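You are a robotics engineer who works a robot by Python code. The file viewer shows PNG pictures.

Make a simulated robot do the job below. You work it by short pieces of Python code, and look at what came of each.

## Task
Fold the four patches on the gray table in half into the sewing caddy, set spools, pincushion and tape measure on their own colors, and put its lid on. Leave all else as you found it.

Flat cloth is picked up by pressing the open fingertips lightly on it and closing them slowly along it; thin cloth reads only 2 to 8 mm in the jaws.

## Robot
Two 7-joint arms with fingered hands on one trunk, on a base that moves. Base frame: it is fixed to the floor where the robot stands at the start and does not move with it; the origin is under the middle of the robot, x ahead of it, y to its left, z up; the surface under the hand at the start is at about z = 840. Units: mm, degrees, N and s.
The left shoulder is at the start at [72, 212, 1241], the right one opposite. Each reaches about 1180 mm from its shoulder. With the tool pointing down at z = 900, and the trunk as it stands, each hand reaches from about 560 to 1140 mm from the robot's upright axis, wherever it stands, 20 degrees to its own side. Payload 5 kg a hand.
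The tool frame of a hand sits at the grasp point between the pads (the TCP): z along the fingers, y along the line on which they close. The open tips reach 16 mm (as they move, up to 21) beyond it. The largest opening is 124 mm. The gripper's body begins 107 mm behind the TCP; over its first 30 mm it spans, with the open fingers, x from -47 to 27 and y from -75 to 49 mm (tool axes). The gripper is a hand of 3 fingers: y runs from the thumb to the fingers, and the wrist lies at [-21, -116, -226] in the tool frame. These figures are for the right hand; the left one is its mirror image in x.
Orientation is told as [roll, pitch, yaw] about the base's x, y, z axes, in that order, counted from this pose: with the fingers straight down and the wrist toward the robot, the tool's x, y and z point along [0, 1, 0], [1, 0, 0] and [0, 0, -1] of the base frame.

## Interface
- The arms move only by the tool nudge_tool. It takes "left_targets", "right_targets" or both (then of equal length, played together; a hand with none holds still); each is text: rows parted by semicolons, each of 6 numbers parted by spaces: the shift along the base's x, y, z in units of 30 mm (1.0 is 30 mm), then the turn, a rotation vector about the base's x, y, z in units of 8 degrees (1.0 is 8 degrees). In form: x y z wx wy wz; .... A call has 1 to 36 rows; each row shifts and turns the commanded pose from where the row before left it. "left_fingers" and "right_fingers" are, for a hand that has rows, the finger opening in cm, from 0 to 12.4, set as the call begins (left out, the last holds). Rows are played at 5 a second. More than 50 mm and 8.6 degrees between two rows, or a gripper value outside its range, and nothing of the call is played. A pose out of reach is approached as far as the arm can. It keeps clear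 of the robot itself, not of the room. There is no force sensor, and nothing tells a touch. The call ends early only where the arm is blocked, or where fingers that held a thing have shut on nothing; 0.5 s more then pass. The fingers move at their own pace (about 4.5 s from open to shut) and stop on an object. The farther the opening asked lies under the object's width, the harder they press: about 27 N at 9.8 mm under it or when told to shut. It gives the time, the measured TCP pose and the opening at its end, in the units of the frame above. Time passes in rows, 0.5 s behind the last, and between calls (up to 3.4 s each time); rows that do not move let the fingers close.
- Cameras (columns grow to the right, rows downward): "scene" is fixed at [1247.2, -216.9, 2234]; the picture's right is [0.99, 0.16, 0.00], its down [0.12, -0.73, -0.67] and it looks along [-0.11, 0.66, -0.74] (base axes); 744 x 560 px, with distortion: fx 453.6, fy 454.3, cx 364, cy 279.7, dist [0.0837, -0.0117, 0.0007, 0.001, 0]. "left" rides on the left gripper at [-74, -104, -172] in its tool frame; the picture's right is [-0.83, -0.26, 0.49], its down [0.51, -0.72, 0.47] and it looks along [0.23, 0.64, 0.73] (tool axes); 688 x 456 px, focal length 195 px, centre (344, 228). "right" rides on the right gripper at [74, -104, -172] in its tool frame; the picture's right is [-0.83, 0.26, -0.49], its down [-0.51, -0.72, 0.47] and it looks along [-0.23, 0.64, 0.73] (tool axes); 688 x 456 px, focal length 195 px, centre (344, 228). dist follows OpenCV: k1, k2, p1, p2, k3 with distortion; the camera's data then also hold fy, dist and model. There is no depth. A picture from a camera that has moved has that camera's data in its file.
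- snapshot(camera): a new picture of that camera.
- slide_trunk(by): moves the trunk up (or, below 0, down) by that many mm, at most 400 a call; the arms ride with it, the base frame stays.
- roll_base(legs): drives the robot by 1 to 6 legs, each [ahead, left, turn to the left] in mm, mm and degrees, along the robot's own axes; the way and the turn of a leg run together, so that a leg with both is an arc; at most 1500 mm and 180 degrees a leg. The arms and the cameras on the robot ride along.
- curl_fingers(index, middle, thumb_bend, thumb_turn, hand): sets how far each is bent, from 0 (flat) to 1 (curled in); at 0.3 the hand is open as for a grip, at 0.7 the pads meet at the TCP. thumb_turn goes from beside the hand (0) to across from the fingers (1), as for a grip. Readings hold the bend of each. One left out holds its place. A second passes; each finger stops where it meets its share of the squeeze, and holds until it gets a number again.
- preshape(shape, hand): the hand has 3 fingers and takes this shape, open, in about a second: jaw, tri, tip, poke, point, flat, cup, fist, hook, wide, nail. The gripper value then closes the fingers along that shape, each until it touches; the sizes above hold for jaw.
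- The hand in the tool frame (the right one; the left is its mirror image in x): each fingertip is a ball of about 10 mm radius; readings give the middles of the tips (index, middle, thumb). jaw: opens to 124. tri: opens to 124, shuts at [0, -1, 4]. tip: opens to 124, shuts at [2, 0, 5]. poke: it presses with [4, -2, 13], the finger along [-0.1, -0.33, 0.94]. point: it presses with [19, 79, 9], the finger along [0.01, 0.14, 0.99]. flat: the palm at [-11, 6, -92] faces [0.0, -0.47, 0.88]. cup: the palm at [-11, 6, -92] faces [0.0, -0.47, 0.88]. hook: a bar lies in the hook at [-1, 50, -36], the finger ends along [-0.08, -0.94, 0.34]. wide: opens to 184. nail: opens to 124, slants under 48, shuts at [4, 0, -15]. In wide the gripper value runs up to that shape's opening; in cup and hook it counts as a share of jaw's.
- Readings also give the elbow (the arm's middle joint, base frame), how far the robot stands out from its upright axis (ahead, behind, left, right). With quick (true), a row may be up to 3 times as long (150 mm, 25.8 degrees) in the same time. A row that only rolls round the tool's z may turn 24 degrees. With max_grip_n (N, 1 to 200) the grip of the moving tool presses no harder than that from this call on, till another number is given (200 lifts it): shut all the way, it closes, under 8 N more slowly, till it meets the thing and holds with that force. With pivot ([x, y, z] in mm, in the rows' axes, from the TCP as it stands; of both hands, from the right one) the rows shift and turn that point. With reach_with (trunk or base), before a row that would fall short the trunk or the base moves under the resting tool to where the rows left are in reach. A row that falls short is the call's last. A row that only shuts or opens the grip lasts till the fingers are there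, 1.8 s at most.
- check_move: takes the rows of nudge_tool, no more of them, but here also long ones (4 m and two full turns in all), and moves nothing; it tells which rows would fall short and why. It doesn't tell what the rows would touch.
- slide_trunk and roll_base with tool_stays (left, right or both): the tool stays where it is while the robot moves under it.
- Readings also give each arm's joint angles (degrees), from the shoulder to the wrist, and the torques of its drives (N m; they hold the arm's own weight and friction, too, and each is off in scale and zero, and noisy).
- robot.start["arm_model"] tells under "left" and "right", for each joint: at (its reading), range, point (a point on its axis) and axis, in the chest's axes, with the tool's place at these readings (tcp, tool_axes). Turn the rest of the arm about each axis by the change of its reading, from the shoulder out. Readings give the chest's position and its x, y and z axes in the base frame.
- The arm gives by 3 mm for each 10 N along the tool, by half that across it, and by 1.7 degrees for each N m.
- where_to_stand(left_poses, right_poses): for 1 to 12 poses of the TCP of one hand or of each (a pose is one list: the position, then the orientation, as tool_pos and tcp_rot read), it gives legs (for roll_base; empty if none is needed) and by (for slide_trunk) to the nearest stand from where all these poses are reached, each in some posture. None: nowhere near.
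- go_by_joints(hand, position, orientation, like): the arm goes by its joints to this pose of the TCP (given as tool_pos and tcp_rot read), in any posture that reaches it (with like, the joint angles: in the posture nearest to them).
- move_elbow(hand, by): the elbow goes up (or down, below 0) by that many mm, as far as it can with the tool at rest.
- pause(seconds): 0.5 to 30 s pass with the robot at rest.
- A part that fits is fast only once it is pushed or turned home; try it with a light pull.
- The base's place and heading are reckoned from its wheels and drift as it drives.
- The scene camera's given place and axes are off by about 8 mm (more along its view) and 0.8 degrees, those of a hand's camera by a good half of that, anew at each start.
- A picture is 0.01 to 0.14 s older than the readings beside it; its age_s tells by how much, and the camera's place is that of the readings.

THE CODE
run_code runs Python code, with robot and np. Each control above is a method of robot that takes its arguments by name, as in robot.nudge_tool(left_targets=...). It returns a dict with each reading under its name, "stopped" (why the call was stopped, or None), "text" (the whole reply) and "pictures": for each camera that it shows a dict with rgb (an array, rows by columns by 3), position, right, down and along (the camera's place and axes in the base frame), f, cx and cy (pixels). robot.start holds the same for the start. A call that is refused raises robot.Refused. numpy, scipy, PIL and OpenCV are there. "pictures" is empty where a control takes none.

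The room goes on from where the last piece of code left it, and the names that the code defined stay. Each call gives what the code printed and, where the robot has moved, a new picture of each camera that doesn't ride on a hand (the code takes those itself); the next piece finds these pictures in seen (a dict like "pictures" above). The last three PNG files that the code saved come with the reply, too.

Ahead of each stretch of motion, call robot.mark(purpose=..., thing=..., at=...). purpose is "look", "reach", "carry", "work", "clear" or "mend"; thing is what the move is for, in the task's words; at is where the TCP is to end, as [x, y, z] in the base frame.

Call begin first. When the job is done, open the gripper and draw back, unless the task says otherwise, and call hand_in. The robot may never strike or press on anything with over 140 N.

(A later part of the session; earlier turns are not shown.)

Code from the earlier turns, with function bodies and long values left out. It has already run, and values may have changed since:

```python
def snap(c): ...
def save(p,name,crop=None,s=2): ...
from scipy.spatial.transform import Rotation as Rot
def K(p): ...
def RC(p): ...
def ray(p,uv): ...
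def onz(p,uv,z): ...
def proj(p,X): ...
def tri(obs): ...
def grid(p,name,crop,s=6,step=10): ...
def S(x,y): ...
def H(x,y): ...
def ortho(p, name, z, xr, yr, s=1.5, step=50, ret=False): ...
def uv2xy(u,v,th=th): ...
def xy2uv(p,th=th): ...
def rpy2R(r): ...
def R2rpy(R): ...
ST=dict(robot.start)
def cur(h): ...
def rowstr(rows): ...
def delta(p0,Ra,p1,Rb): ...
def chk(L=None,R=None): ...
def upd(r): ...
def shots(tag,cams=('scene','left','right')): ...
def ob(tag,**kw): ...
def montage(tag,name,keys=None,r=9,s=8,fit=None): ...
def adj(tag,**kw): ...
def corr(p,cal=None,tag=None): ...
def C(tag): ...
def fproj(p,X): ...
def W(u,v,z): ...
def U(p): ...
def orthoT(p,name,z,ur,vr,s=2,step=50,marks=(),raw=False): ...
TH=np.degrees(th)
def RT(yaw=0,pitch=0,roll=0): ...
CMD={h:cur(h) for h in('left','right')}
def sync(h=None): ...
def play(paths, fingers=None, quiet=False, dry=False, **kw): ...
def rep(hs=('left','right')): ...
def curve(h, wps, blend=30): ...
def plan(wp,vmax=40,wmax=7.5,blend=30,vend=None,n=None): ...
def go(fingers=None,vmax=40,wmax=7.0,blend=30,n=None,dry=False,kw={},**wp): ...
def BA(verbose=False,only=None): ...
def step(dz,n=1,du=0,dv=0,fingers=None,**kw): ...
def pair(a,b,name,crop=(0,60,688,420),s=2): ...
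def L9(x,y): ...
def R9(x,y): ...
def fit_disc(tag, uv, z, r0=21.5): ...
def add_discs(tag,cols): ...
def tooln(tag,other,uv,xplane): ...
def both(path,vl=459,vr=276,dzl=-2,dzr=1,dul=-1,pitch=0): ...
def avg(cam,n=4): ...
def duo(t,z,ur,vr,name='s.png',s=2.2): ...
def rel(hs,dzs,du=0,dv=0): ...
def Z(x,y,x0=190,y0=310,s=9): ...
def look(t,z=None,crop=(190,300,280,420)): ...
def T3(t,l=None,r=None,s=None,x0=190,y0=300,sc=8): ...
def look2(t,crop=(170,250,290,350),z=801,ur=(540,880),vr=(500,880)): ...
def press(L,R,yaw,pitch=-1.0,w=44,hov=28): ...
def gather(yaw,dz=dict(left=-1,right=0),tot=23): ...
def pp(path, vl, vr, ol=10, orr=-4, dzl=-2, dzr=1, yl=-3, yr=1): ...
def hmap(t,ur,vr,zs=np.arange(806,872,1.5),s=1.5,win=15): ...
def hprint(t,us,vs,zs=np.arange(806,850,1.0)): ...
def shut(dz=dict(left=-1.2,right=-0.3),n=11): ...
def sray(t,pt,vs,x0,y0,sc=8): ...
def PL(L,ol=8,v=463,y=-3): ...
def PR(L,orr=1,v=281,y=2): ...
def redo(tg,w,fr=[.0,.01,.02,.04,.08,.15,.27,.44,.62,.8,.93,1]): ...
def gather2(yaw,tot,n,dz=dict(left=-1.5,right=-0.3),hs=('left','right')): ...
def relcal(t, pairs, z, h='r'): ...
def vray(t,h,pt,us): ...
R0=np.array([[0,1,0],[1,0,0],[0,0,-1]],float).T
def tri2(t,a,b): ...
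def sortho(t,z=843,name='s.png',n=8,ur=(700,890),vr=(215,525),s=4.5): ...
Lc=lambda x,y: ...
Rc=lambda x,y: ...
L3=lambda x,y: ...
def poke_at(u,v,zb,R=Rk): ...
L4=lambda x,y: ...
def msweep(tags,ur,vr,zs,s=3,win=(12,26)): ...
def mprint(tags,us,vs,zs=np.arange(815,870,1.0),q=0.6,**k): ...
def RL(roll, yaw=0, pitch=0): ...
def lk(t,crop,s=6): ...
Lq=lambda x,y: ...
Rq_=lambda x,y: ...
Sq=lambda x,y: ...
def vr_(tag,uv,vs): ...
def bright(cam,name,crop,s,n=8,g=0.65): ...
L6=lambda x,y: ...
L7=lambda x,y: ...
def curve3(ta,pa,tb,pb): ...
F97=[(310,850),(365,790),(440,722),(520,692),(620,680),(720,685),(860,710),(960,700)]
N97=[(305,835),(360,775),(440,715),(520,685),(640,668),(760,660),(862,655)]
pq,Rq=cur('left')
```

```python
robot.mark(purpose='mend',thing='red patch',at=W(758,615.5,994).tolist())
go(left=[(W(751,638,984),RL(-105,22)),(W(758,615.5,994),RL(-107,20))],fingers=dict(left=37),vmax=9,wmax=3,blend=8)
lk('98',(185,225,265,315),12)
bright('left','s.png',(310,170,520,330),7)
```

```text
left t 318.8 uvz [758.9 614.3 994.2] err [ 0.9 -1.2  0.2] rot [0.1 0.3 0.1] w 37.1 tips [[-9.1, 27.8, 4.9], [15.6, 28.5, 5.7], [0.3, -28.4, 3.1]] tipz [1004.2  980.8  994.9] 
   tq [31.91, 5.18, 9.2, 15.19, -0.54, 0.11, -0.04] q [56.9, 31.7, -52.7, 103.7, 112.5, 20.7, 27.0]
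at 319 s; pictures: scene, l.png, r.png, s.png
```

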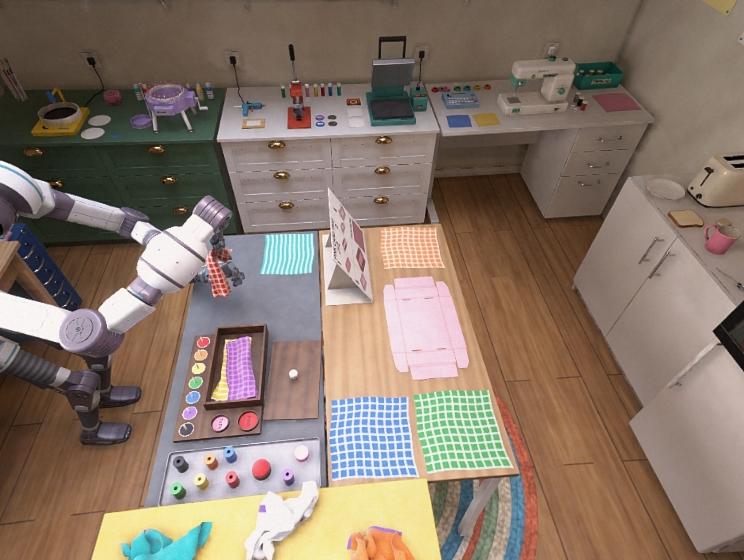

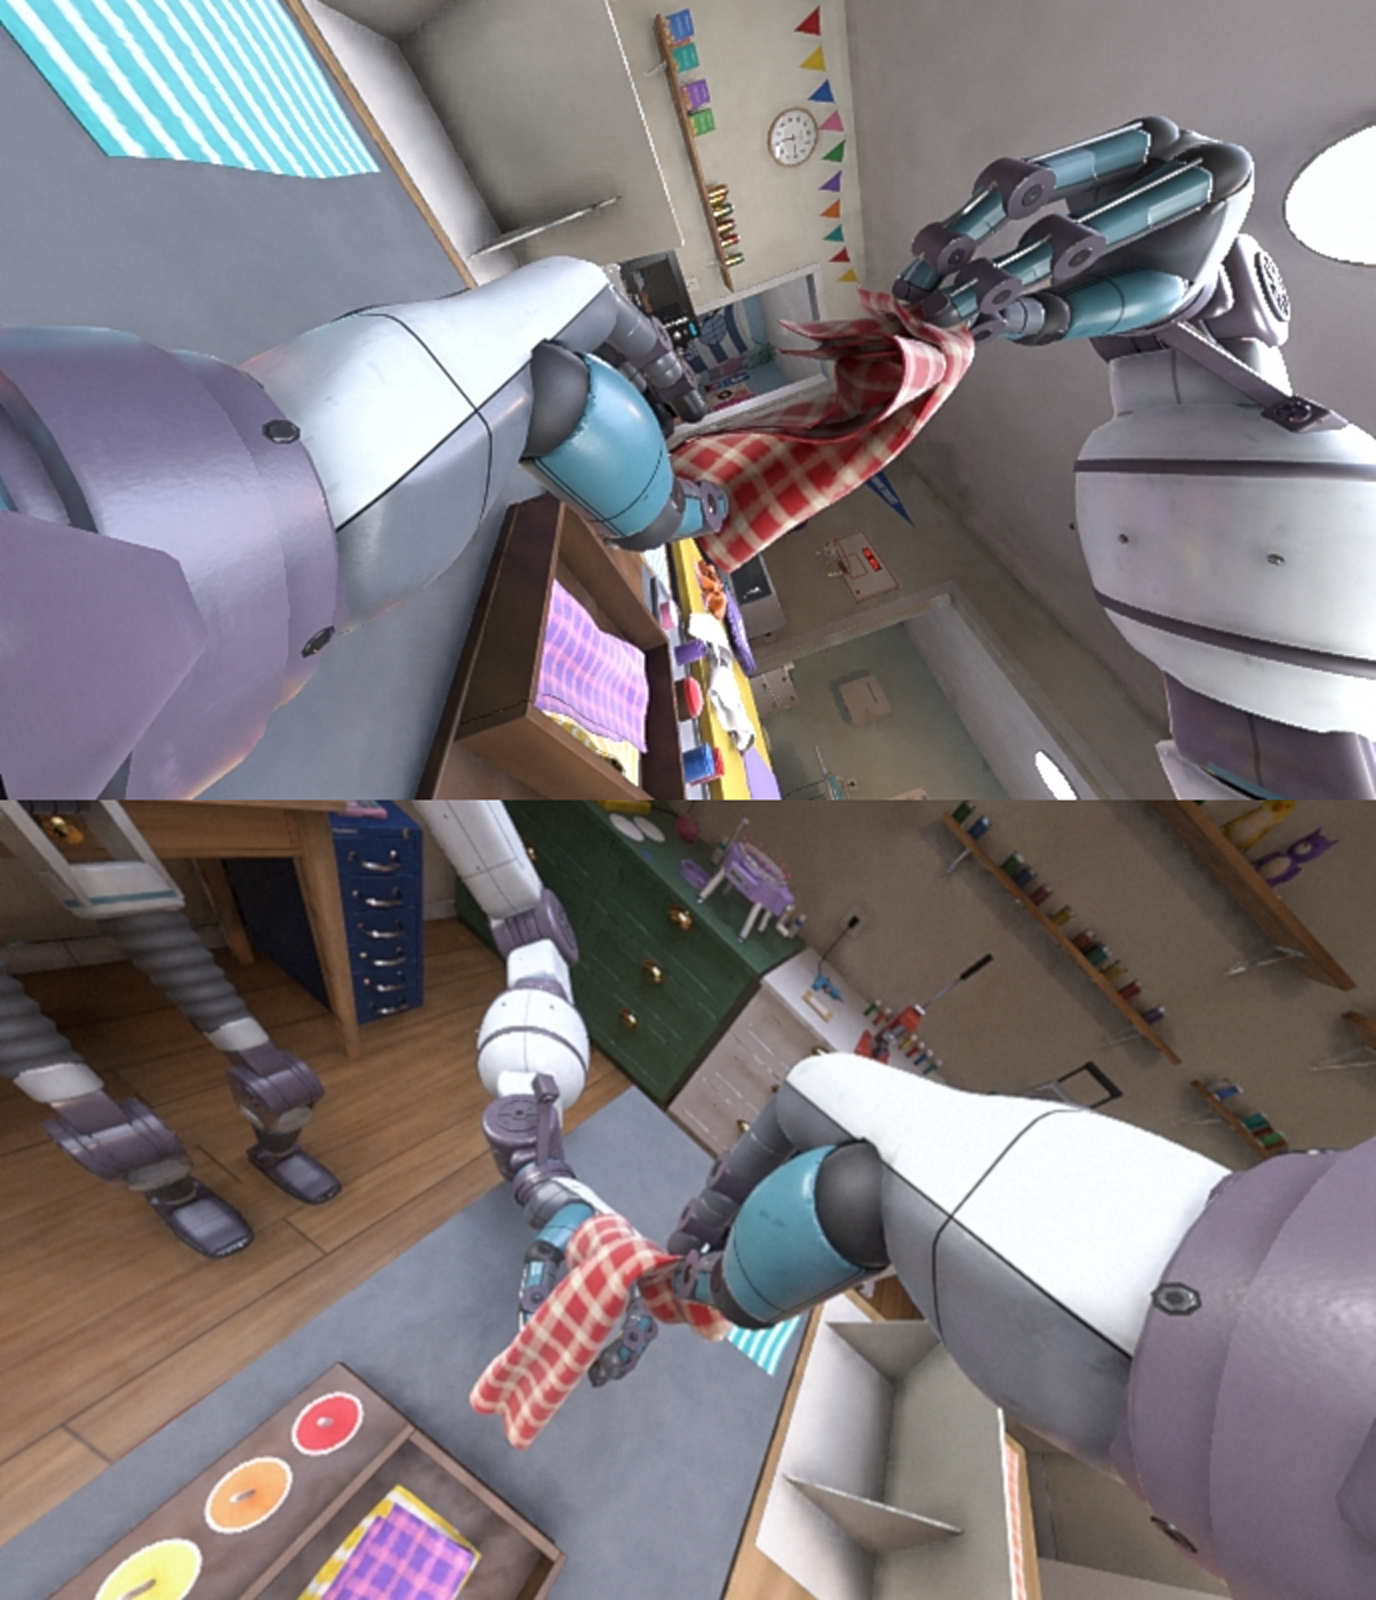

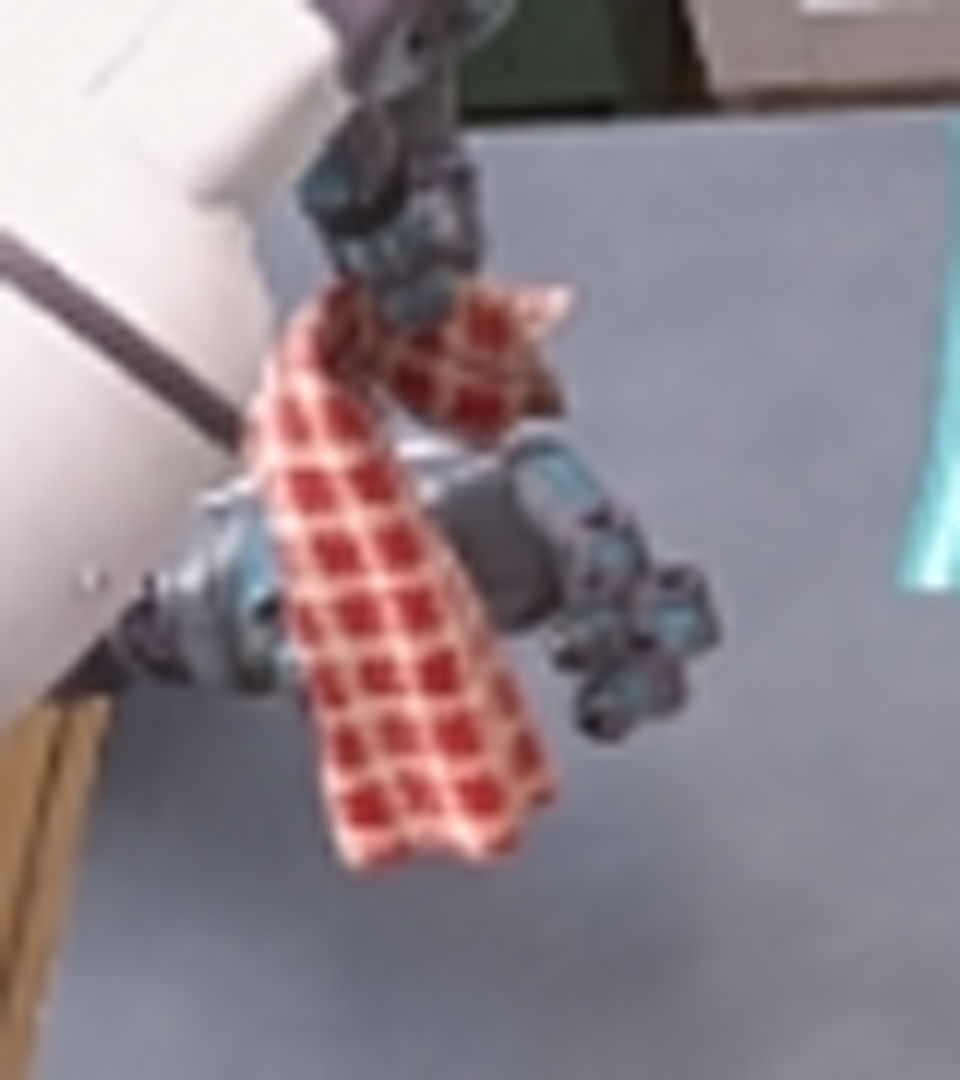

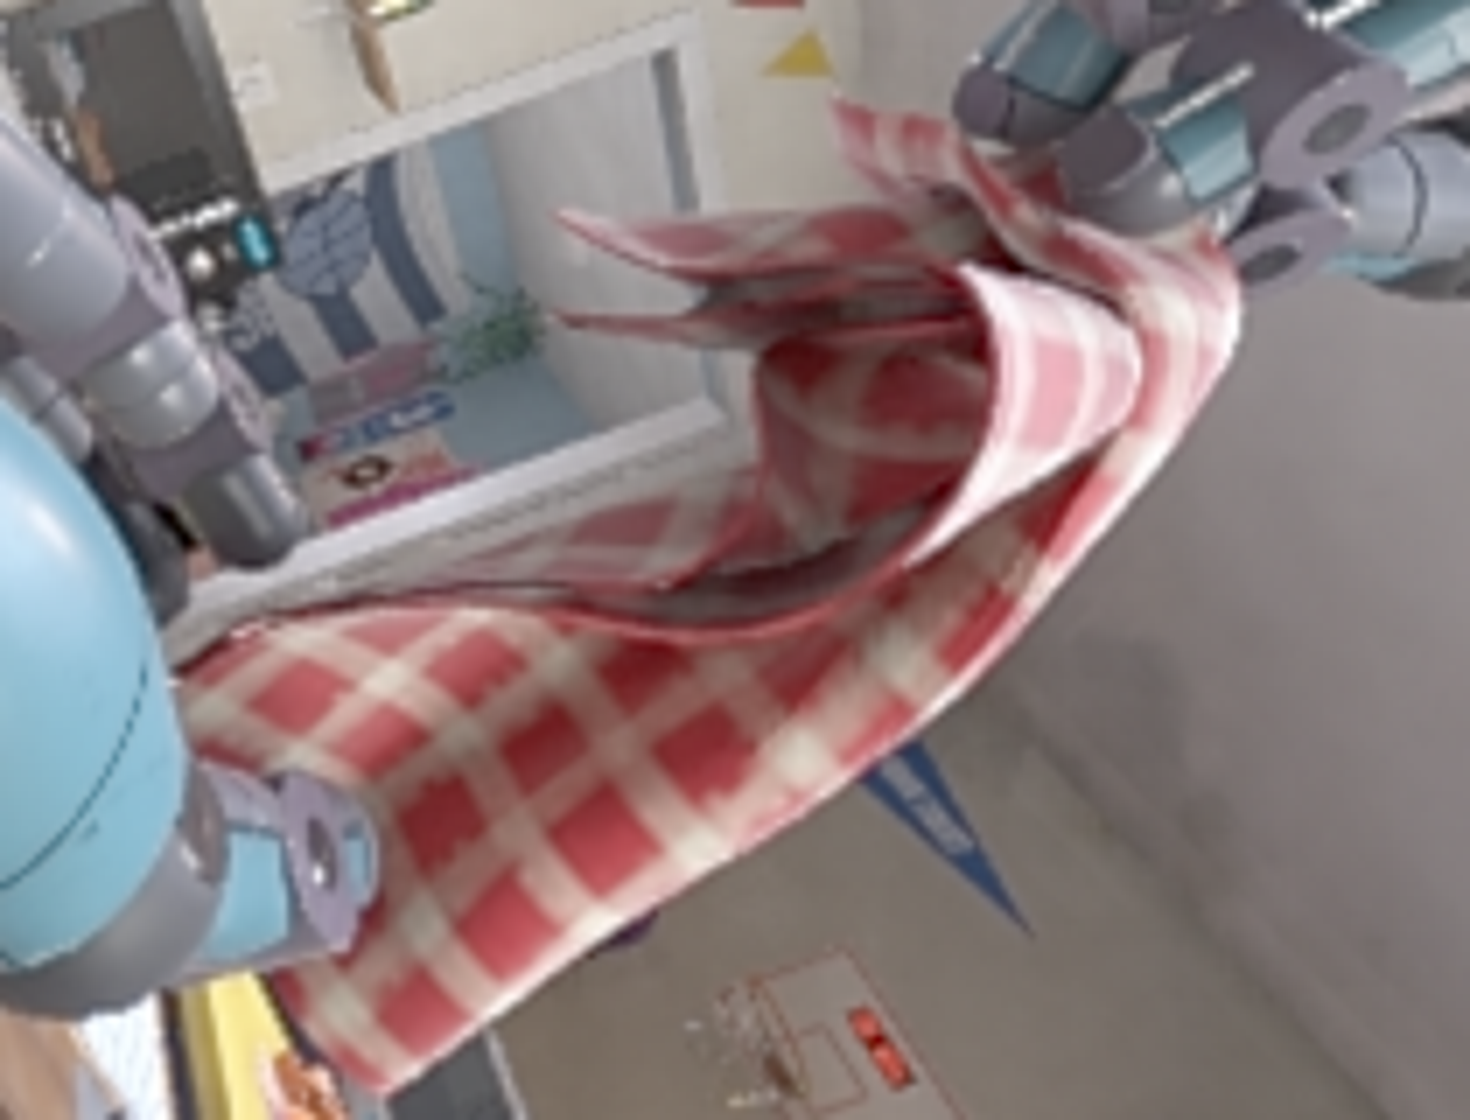

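```python
robot.mark(purpose='mend',thing='red patch',at=W(758,615.5,994).tolist())
Rq=CMD['left'][1];q0=CMD['left'][0]
play({'left':[(q0+Rq[:,2]*0.15*(i+1),Rq) for i in range(9)]},{'left':0})
lk('99',(185,225,265,315),12)
bright('left','s.png',(310,170,520,330),7)
```

```text
left t 322.8 uvz [759.1 613.3 993.9] err [ 0.7 -1.  -0.5] rot [0.1 0.3 0.1] w 0.0 tips [[-11.3, 4.9, 6.6], [16.6, 2.3, 5.0], [0.5, -9.9, 4.0]] tipz [1006.6  979.4  994.6] 
   tq [31.8, 4.54, 8.27, 14.79, -0.54, 0.02, -0.03] q [56.9, 31.7, -52.7, 103.7, 112.5, 20.7, 26.9]
at 323 s; pictures: scene, l.png, r.png, s.png
```

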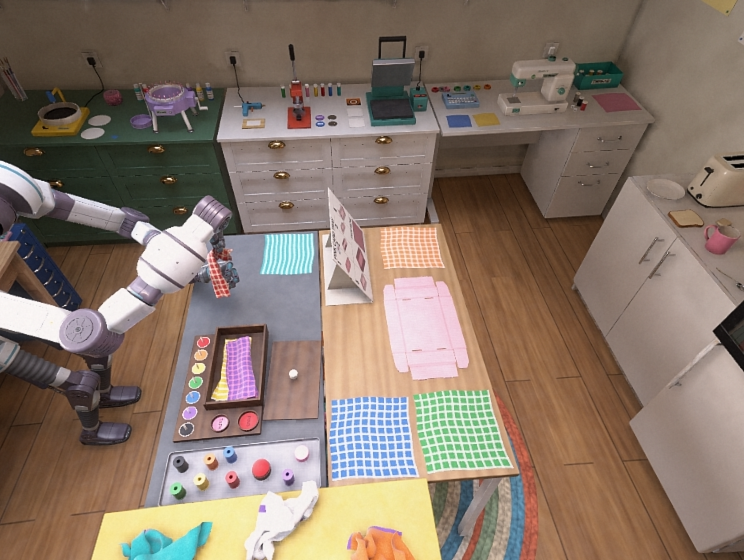

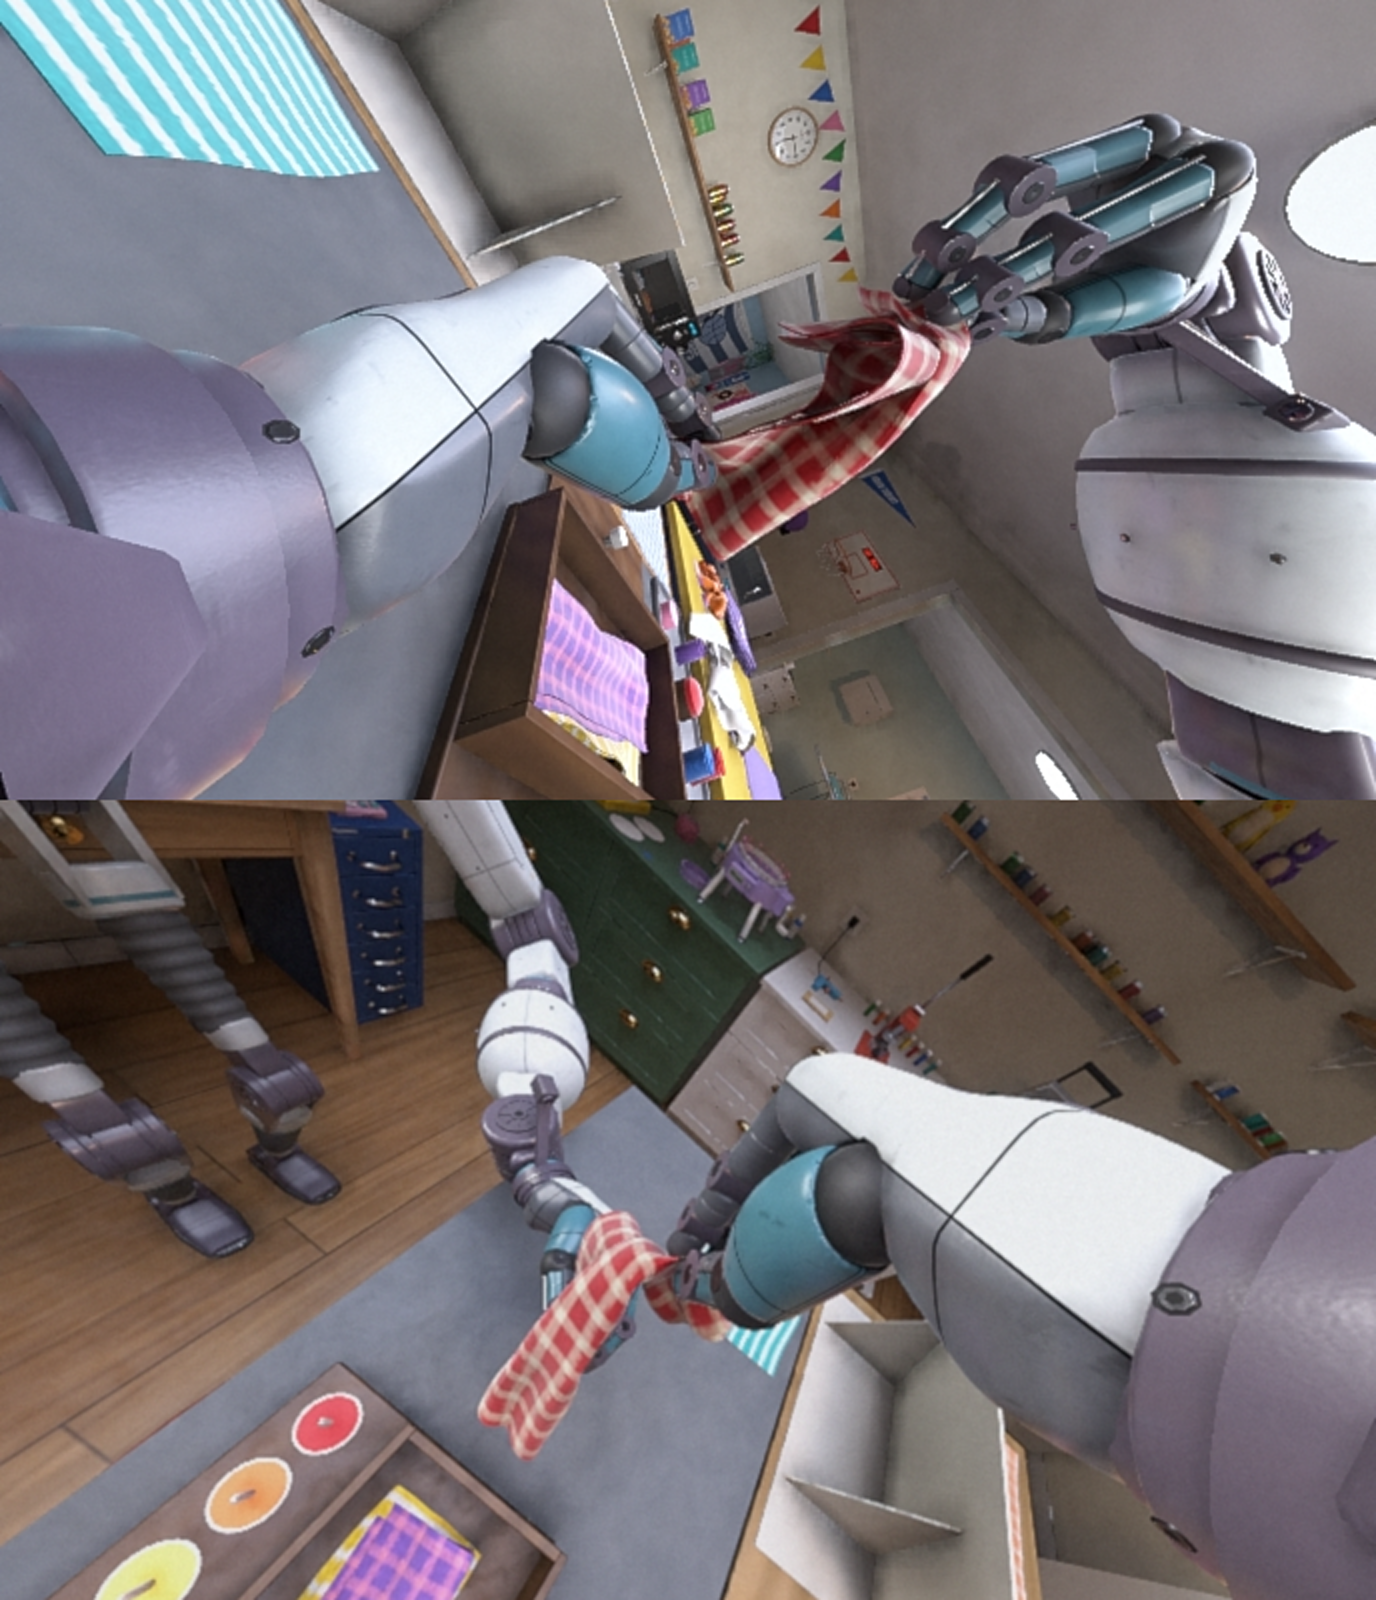

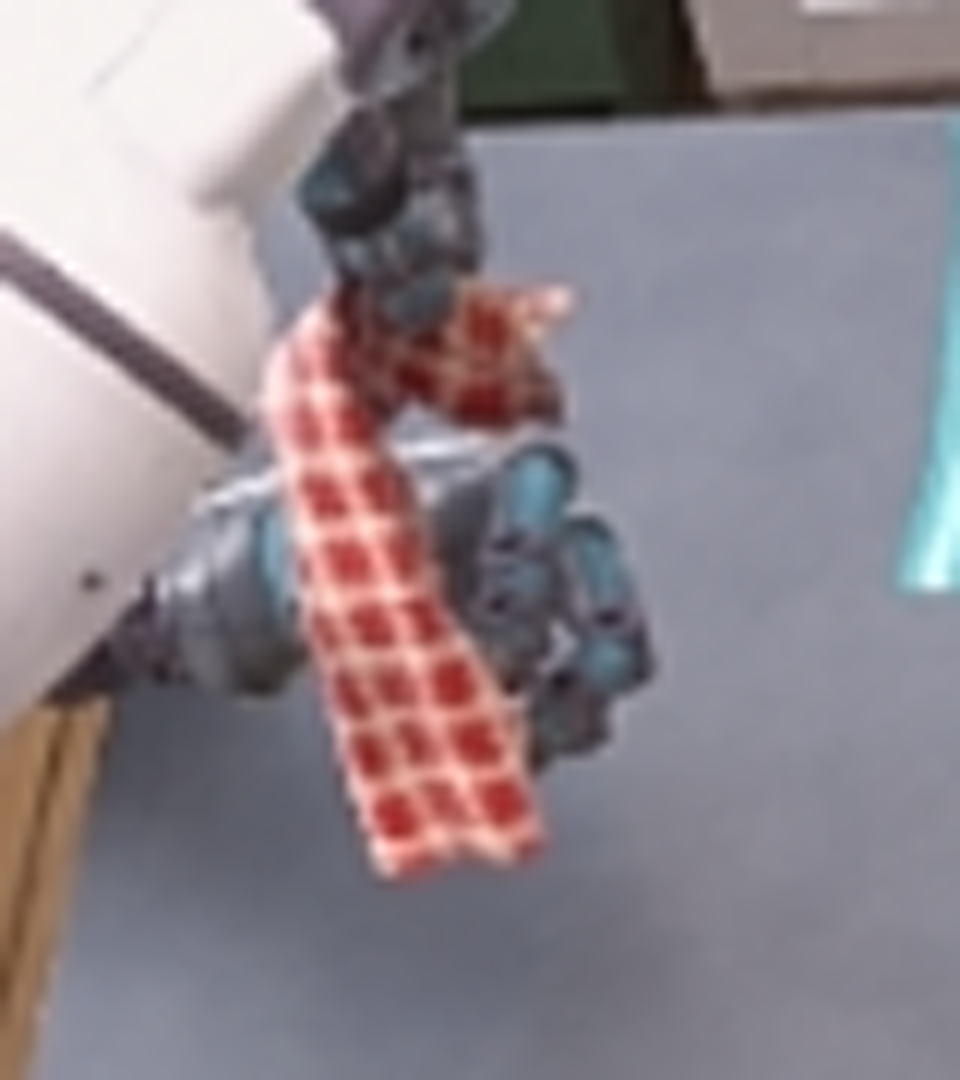

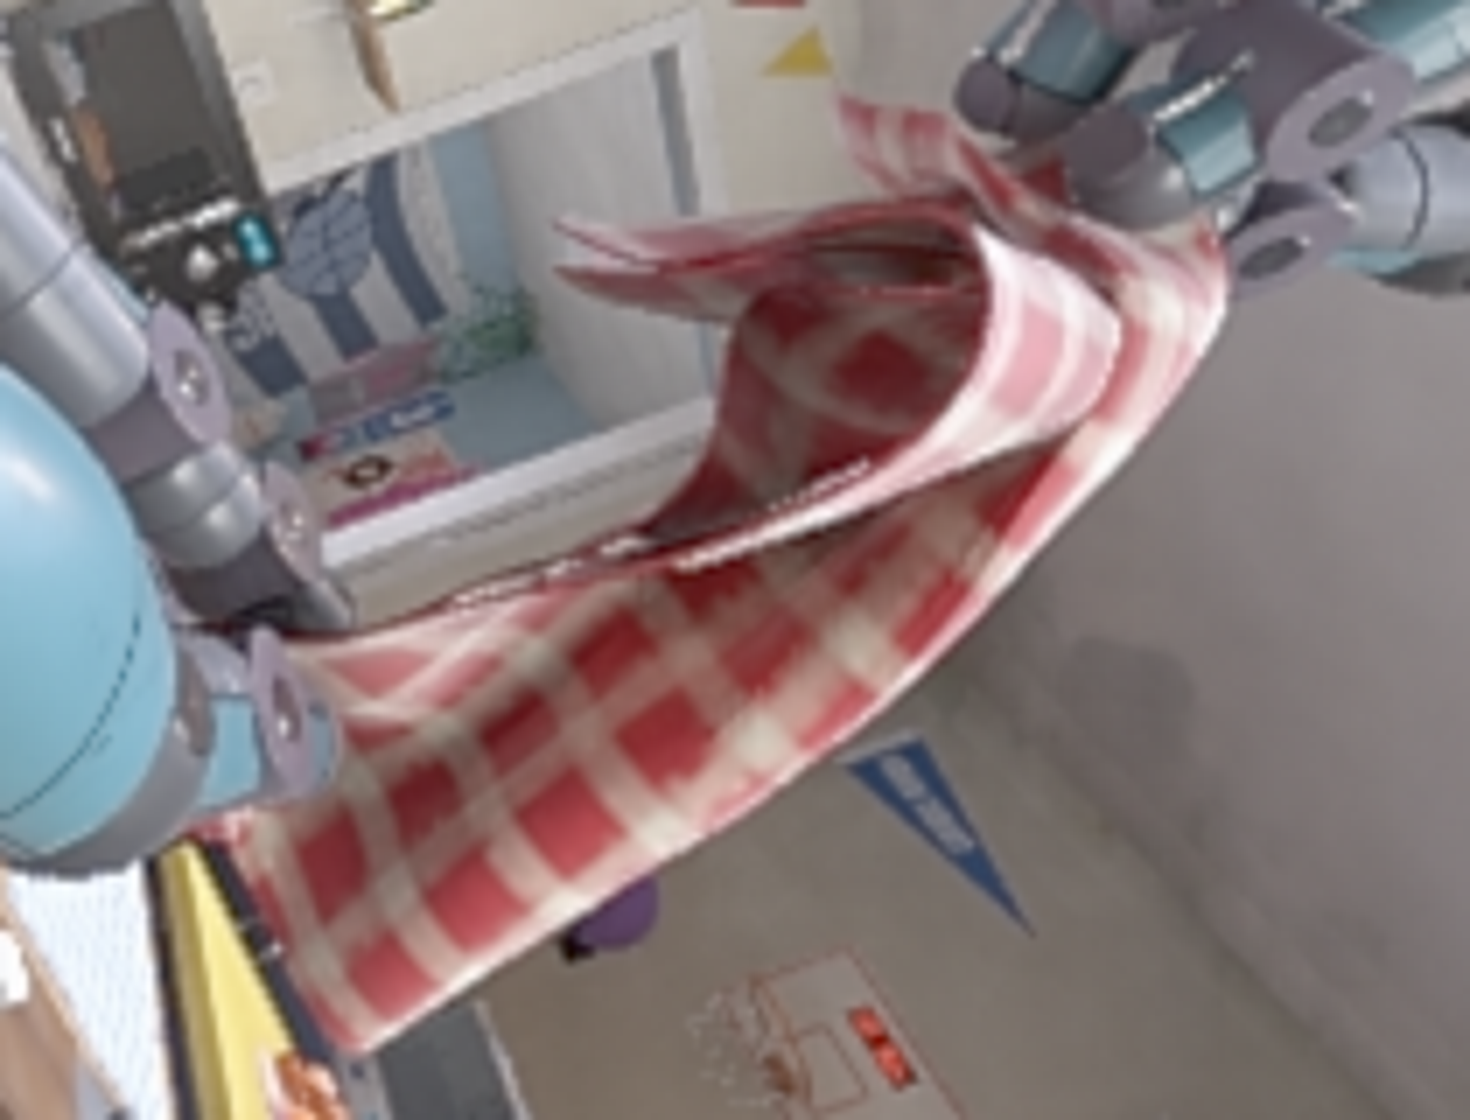

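```python
def RO(roll,own): return Rot.from_euler('z',TH,degrees=True).as_matrix()@Rot.from_euler('x',roll,degrees=True).as_matrix()@Rot.from_euler('z',own,degrees=True).as_matrix()@R0
robot.mark(purpose='mend',thing='red patch',at=W(770,752,1115).tolist())
w1=dict(left=[(W(765,690,1040),RL(-65,12)),(W(770,752,1115),RL(-15,3))],right=[(W(762,600,1150),RO(30,80)),(W(766,592,1075),RO(62,40))])
pl=plan(w1,vmax=22,wmax=7,blend=40);print(play(pl,dry=True),len(pl['left']))
print([round(float(np.linalg.norm(a[0]-b[0]))) for a,b in zip(pl['left'],pl['right'])])
if 'every row' in play(pl,dry=True):
    play(pl)
    lk('100',(160,190,280,340),7)
```

```text
left hand would fall short: row 9, 10, 11, 12, 13, 14 (row 9: joint 3, 5 at its end (1 is at the shoulder); short by 7.0 mm and 4.0 degrees; another posture of the arm reaches the last pose; with reach_with the robot looks for a place from which the rows are in reach) 15
[156, 147, 139, 135, 134, 135, 134, 132, 129, 129, 133, 141, 152, 161, 165]
at 323 s; pictures: scene
```

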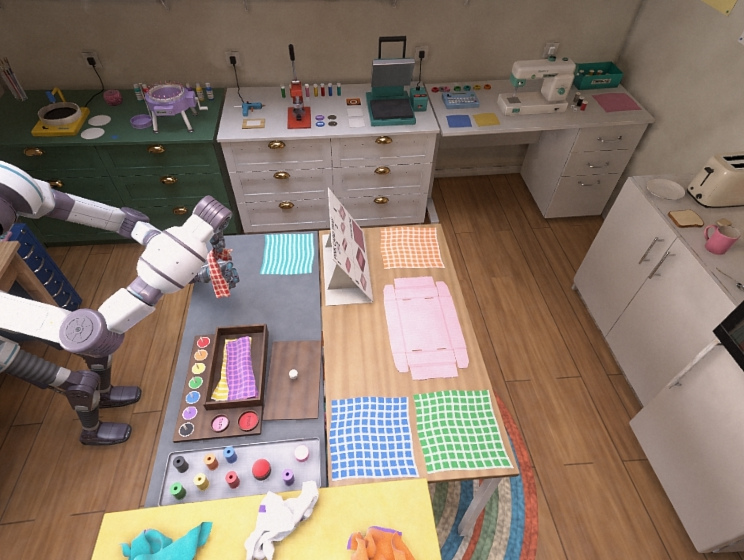

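```python
w1=dict(left=[(W(762,650,1003),RL(-90,-6)),(W(766,712,1050),RL(-55,-6)),(W(770,755,1115),RL(-15,0))],right=[(W(761,630,1158),RO(12,95)),(W(763,592,1145),RO(38,70)),(W(766,592,1075),RO(62,40))])
pl=plan(w1,vmax=22,wmax=7,blend=30);c=play(pl,dry=True);print(c,len(pl['left']))
print([round(float(np.linalg.norm(a[0]-b[0]))) for a,b in zip(pl['left'],pl['right'])])
if 'every row' in c:
    play(pl)
    lk('100',(160,190,280,340),7)
```

```text
every row is in reach 17
[159, 157, 155, 155, 153, 149, 145, 143, 145, 147, 146, 144, 144, 148, 156, 165, 168]
left t 326.7 uvz [ 771.5  754.7 1115. ] err [ 1.5 -0.3  0. ] rot [-0.2 -0.1 -0.2] w 0.0 tips [[-11.3, 4.9, 6.6], [16.6, 2.3, 5.0], [-0.5, -9.8, 3.9]] tipz [1111.6 1105.8 1111.4] 
   tq [41.12, 2.4, 13.6, 2.18, -0.75, 0.48, -0.01] q [106.8, 43.8, -65.6, 107.0, 62.0, -78.0, 64.3]
right t 326.7 uvz [ 766.1  592.7 1075.1] err [0.1 0.7 0.1] rot [-0.2 -0.3  0.3] w 0.0 tips [[7.2, 4.3, 4.4], [-15.0, 4.8, 4.4], [-2.2, -11.7, 4.3]] tipz [1080.3 1065.7 1064.9] 
   tq [35.32, 12.35, 16.37, 5.64, 0.79, 0.94, -0.02] q [73.1, 47.5, -44.6, 98.6, 125.2, -29.8, -17.4]
at 327 s; pictures: scene, l.png, r.png
```

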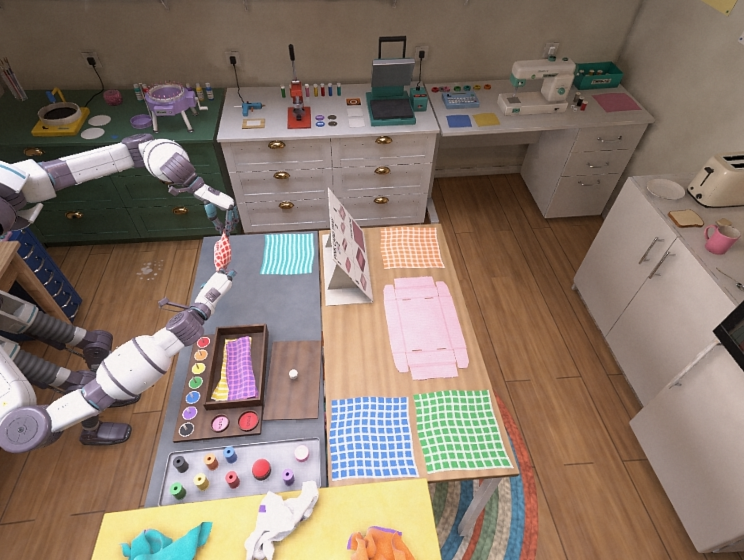

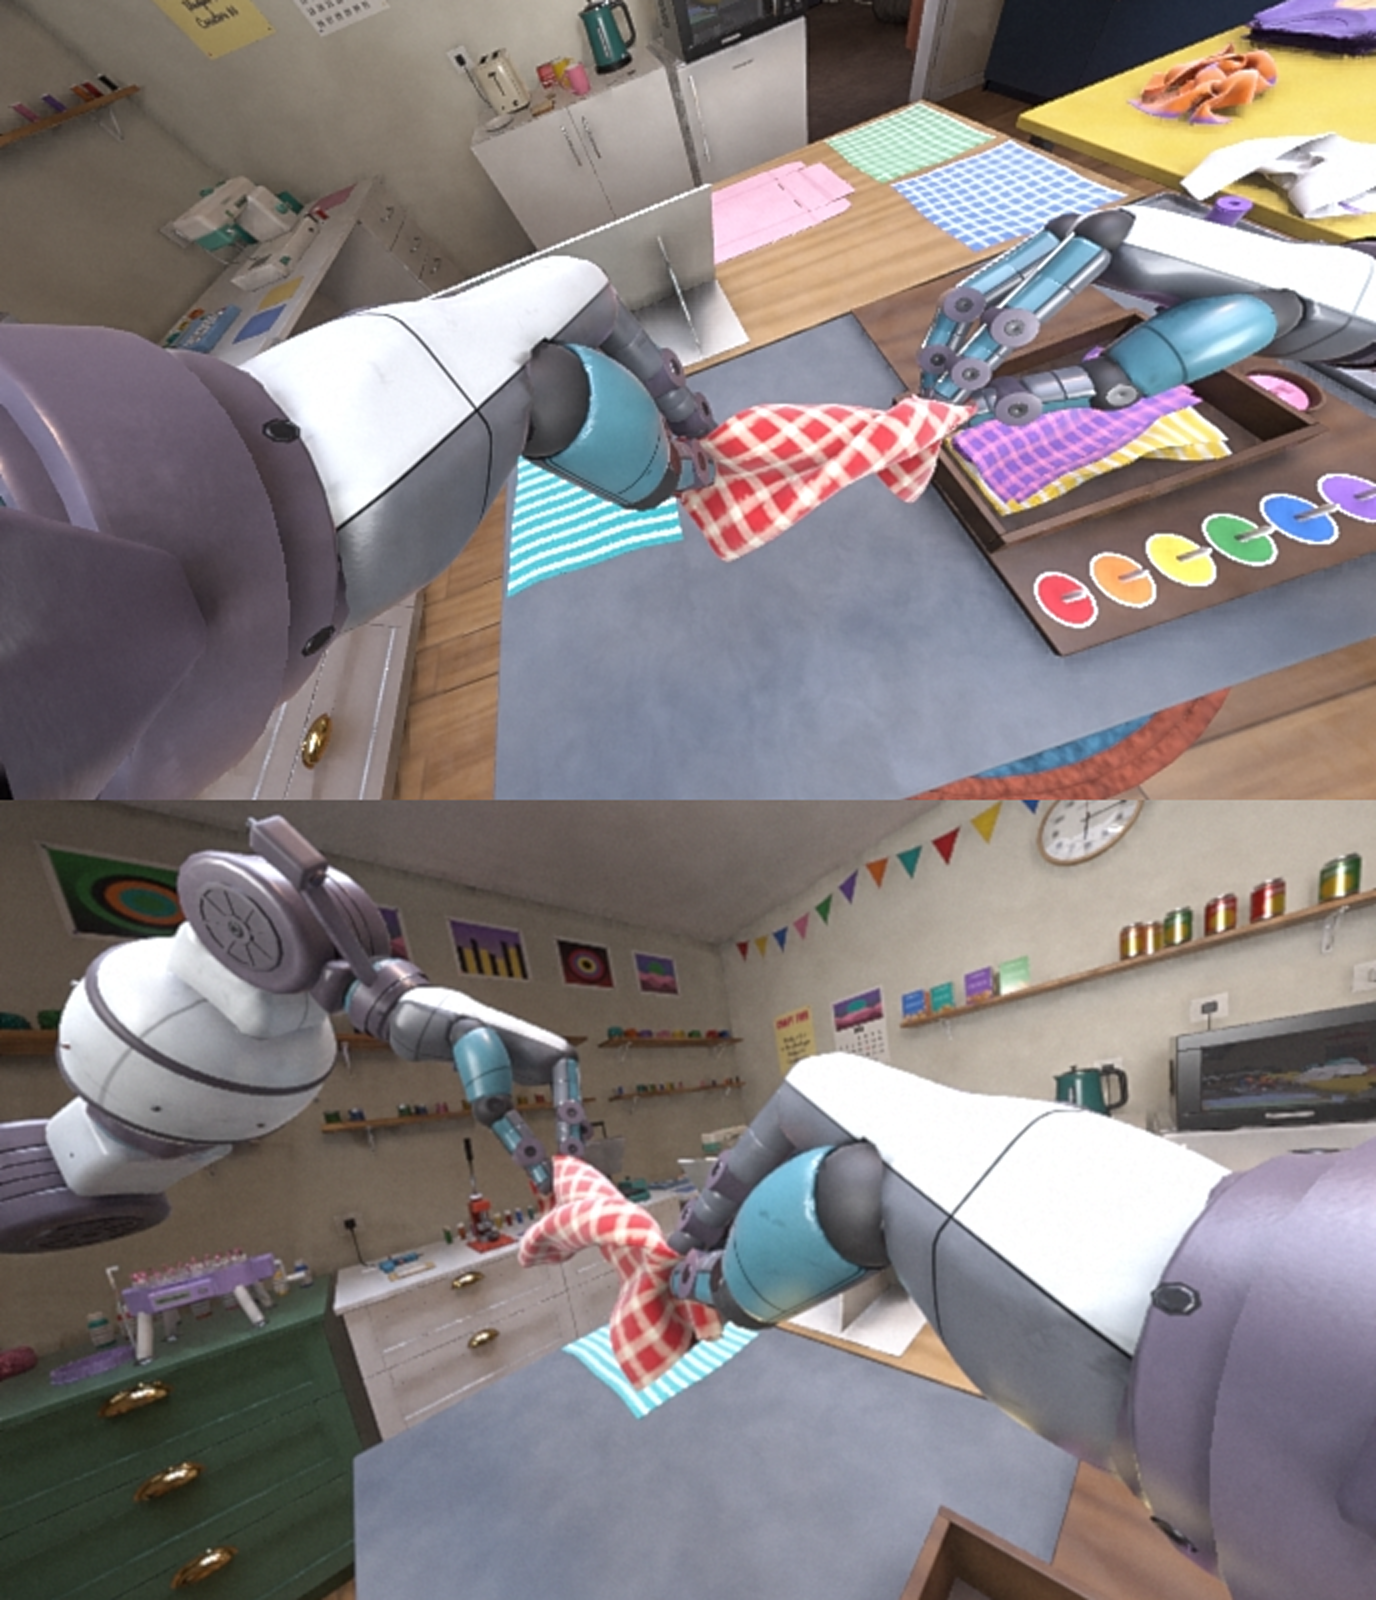

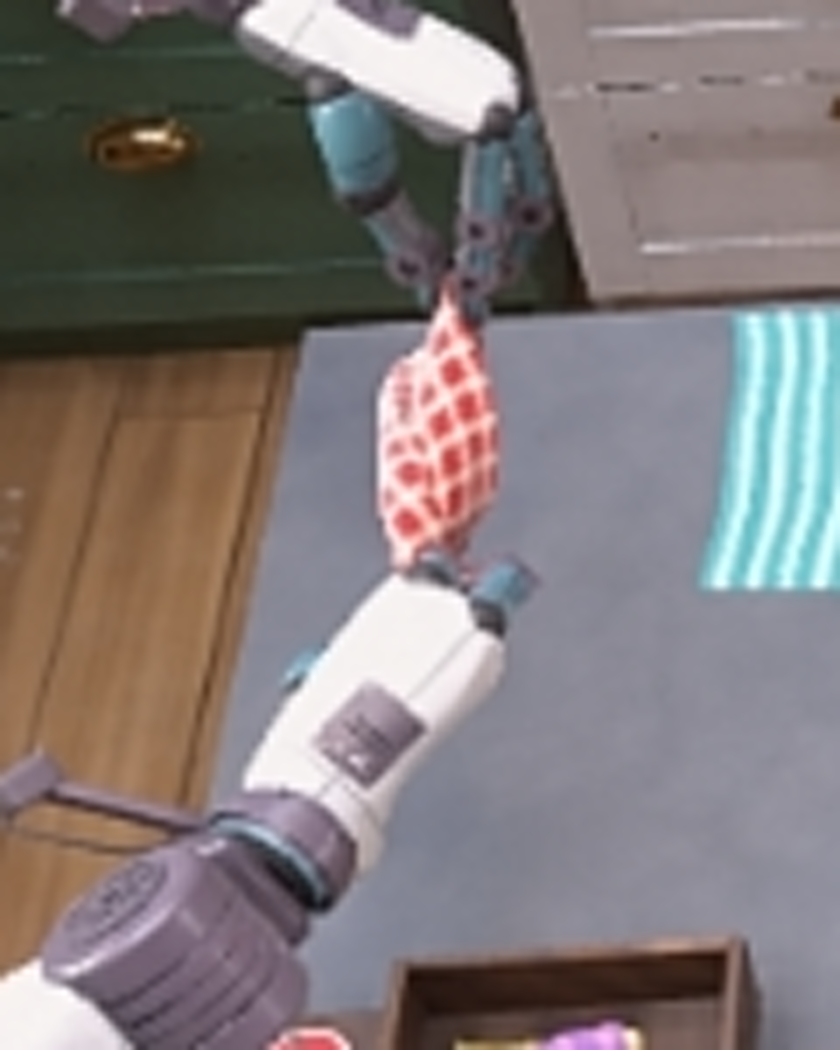

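```python
robot.mark(purpose='mend',thing='red patch',at=W(770,590,945).tolist())
w2=dict(left=[(W(770,756,1122),RL(-8,0)),(W(770,758,1130),RL(2,0)),(W(770,760,1140),RL(12,0))],right=[(W(767,612,1040),RO(64,30)),(W(768,590,1000),RO(68,15)),(W(770,590,945),RO(72,0))])
go(**w2,fingers=dict(right=60),vmax=14,wmax=5,blend=15)
lk('101',(160,190,280,340),7)
```

```text
left t 330.1 uvz [ 771.4  759.5 1139.3] err [ 1.4 -0.5 -0.7] rot [0.1 0.  0. ] w 0.0 tips [[-11.3, 4.9, 6.6], [16.6, 2.3, 5.0], [-0.5, -9.8, 3.9]] tipz [1130.5 1137.9 1135.4] 
   tq [44.29, -1.34, 13.11, 0.53, -1.11, 0.07, 0.18] q [118.0, 34.7, -75.9, 103.4, 55.3, -97.6, 57.4]
right t 330.1 uvz [770.3 590.1 945.1] err [0.3 0.1 0.1] rot [-0.  -0.   0.1] w 57.0 tips [[8.5, 40.1, 5.0], [-16.0, 38.6, 4.6], [-0.7, -41.2, 3.5]] tipz [951.6 928.5 943.4] 
   tq [34.81, 9.78, 17.23, 5.05, -0.04, 1.05, -0.19] q [83.3, 53.9, -74.4, 99.6, 119.2, -8.6, 27.1]
at 332 s; pictures: scene, l.png, r.png
```

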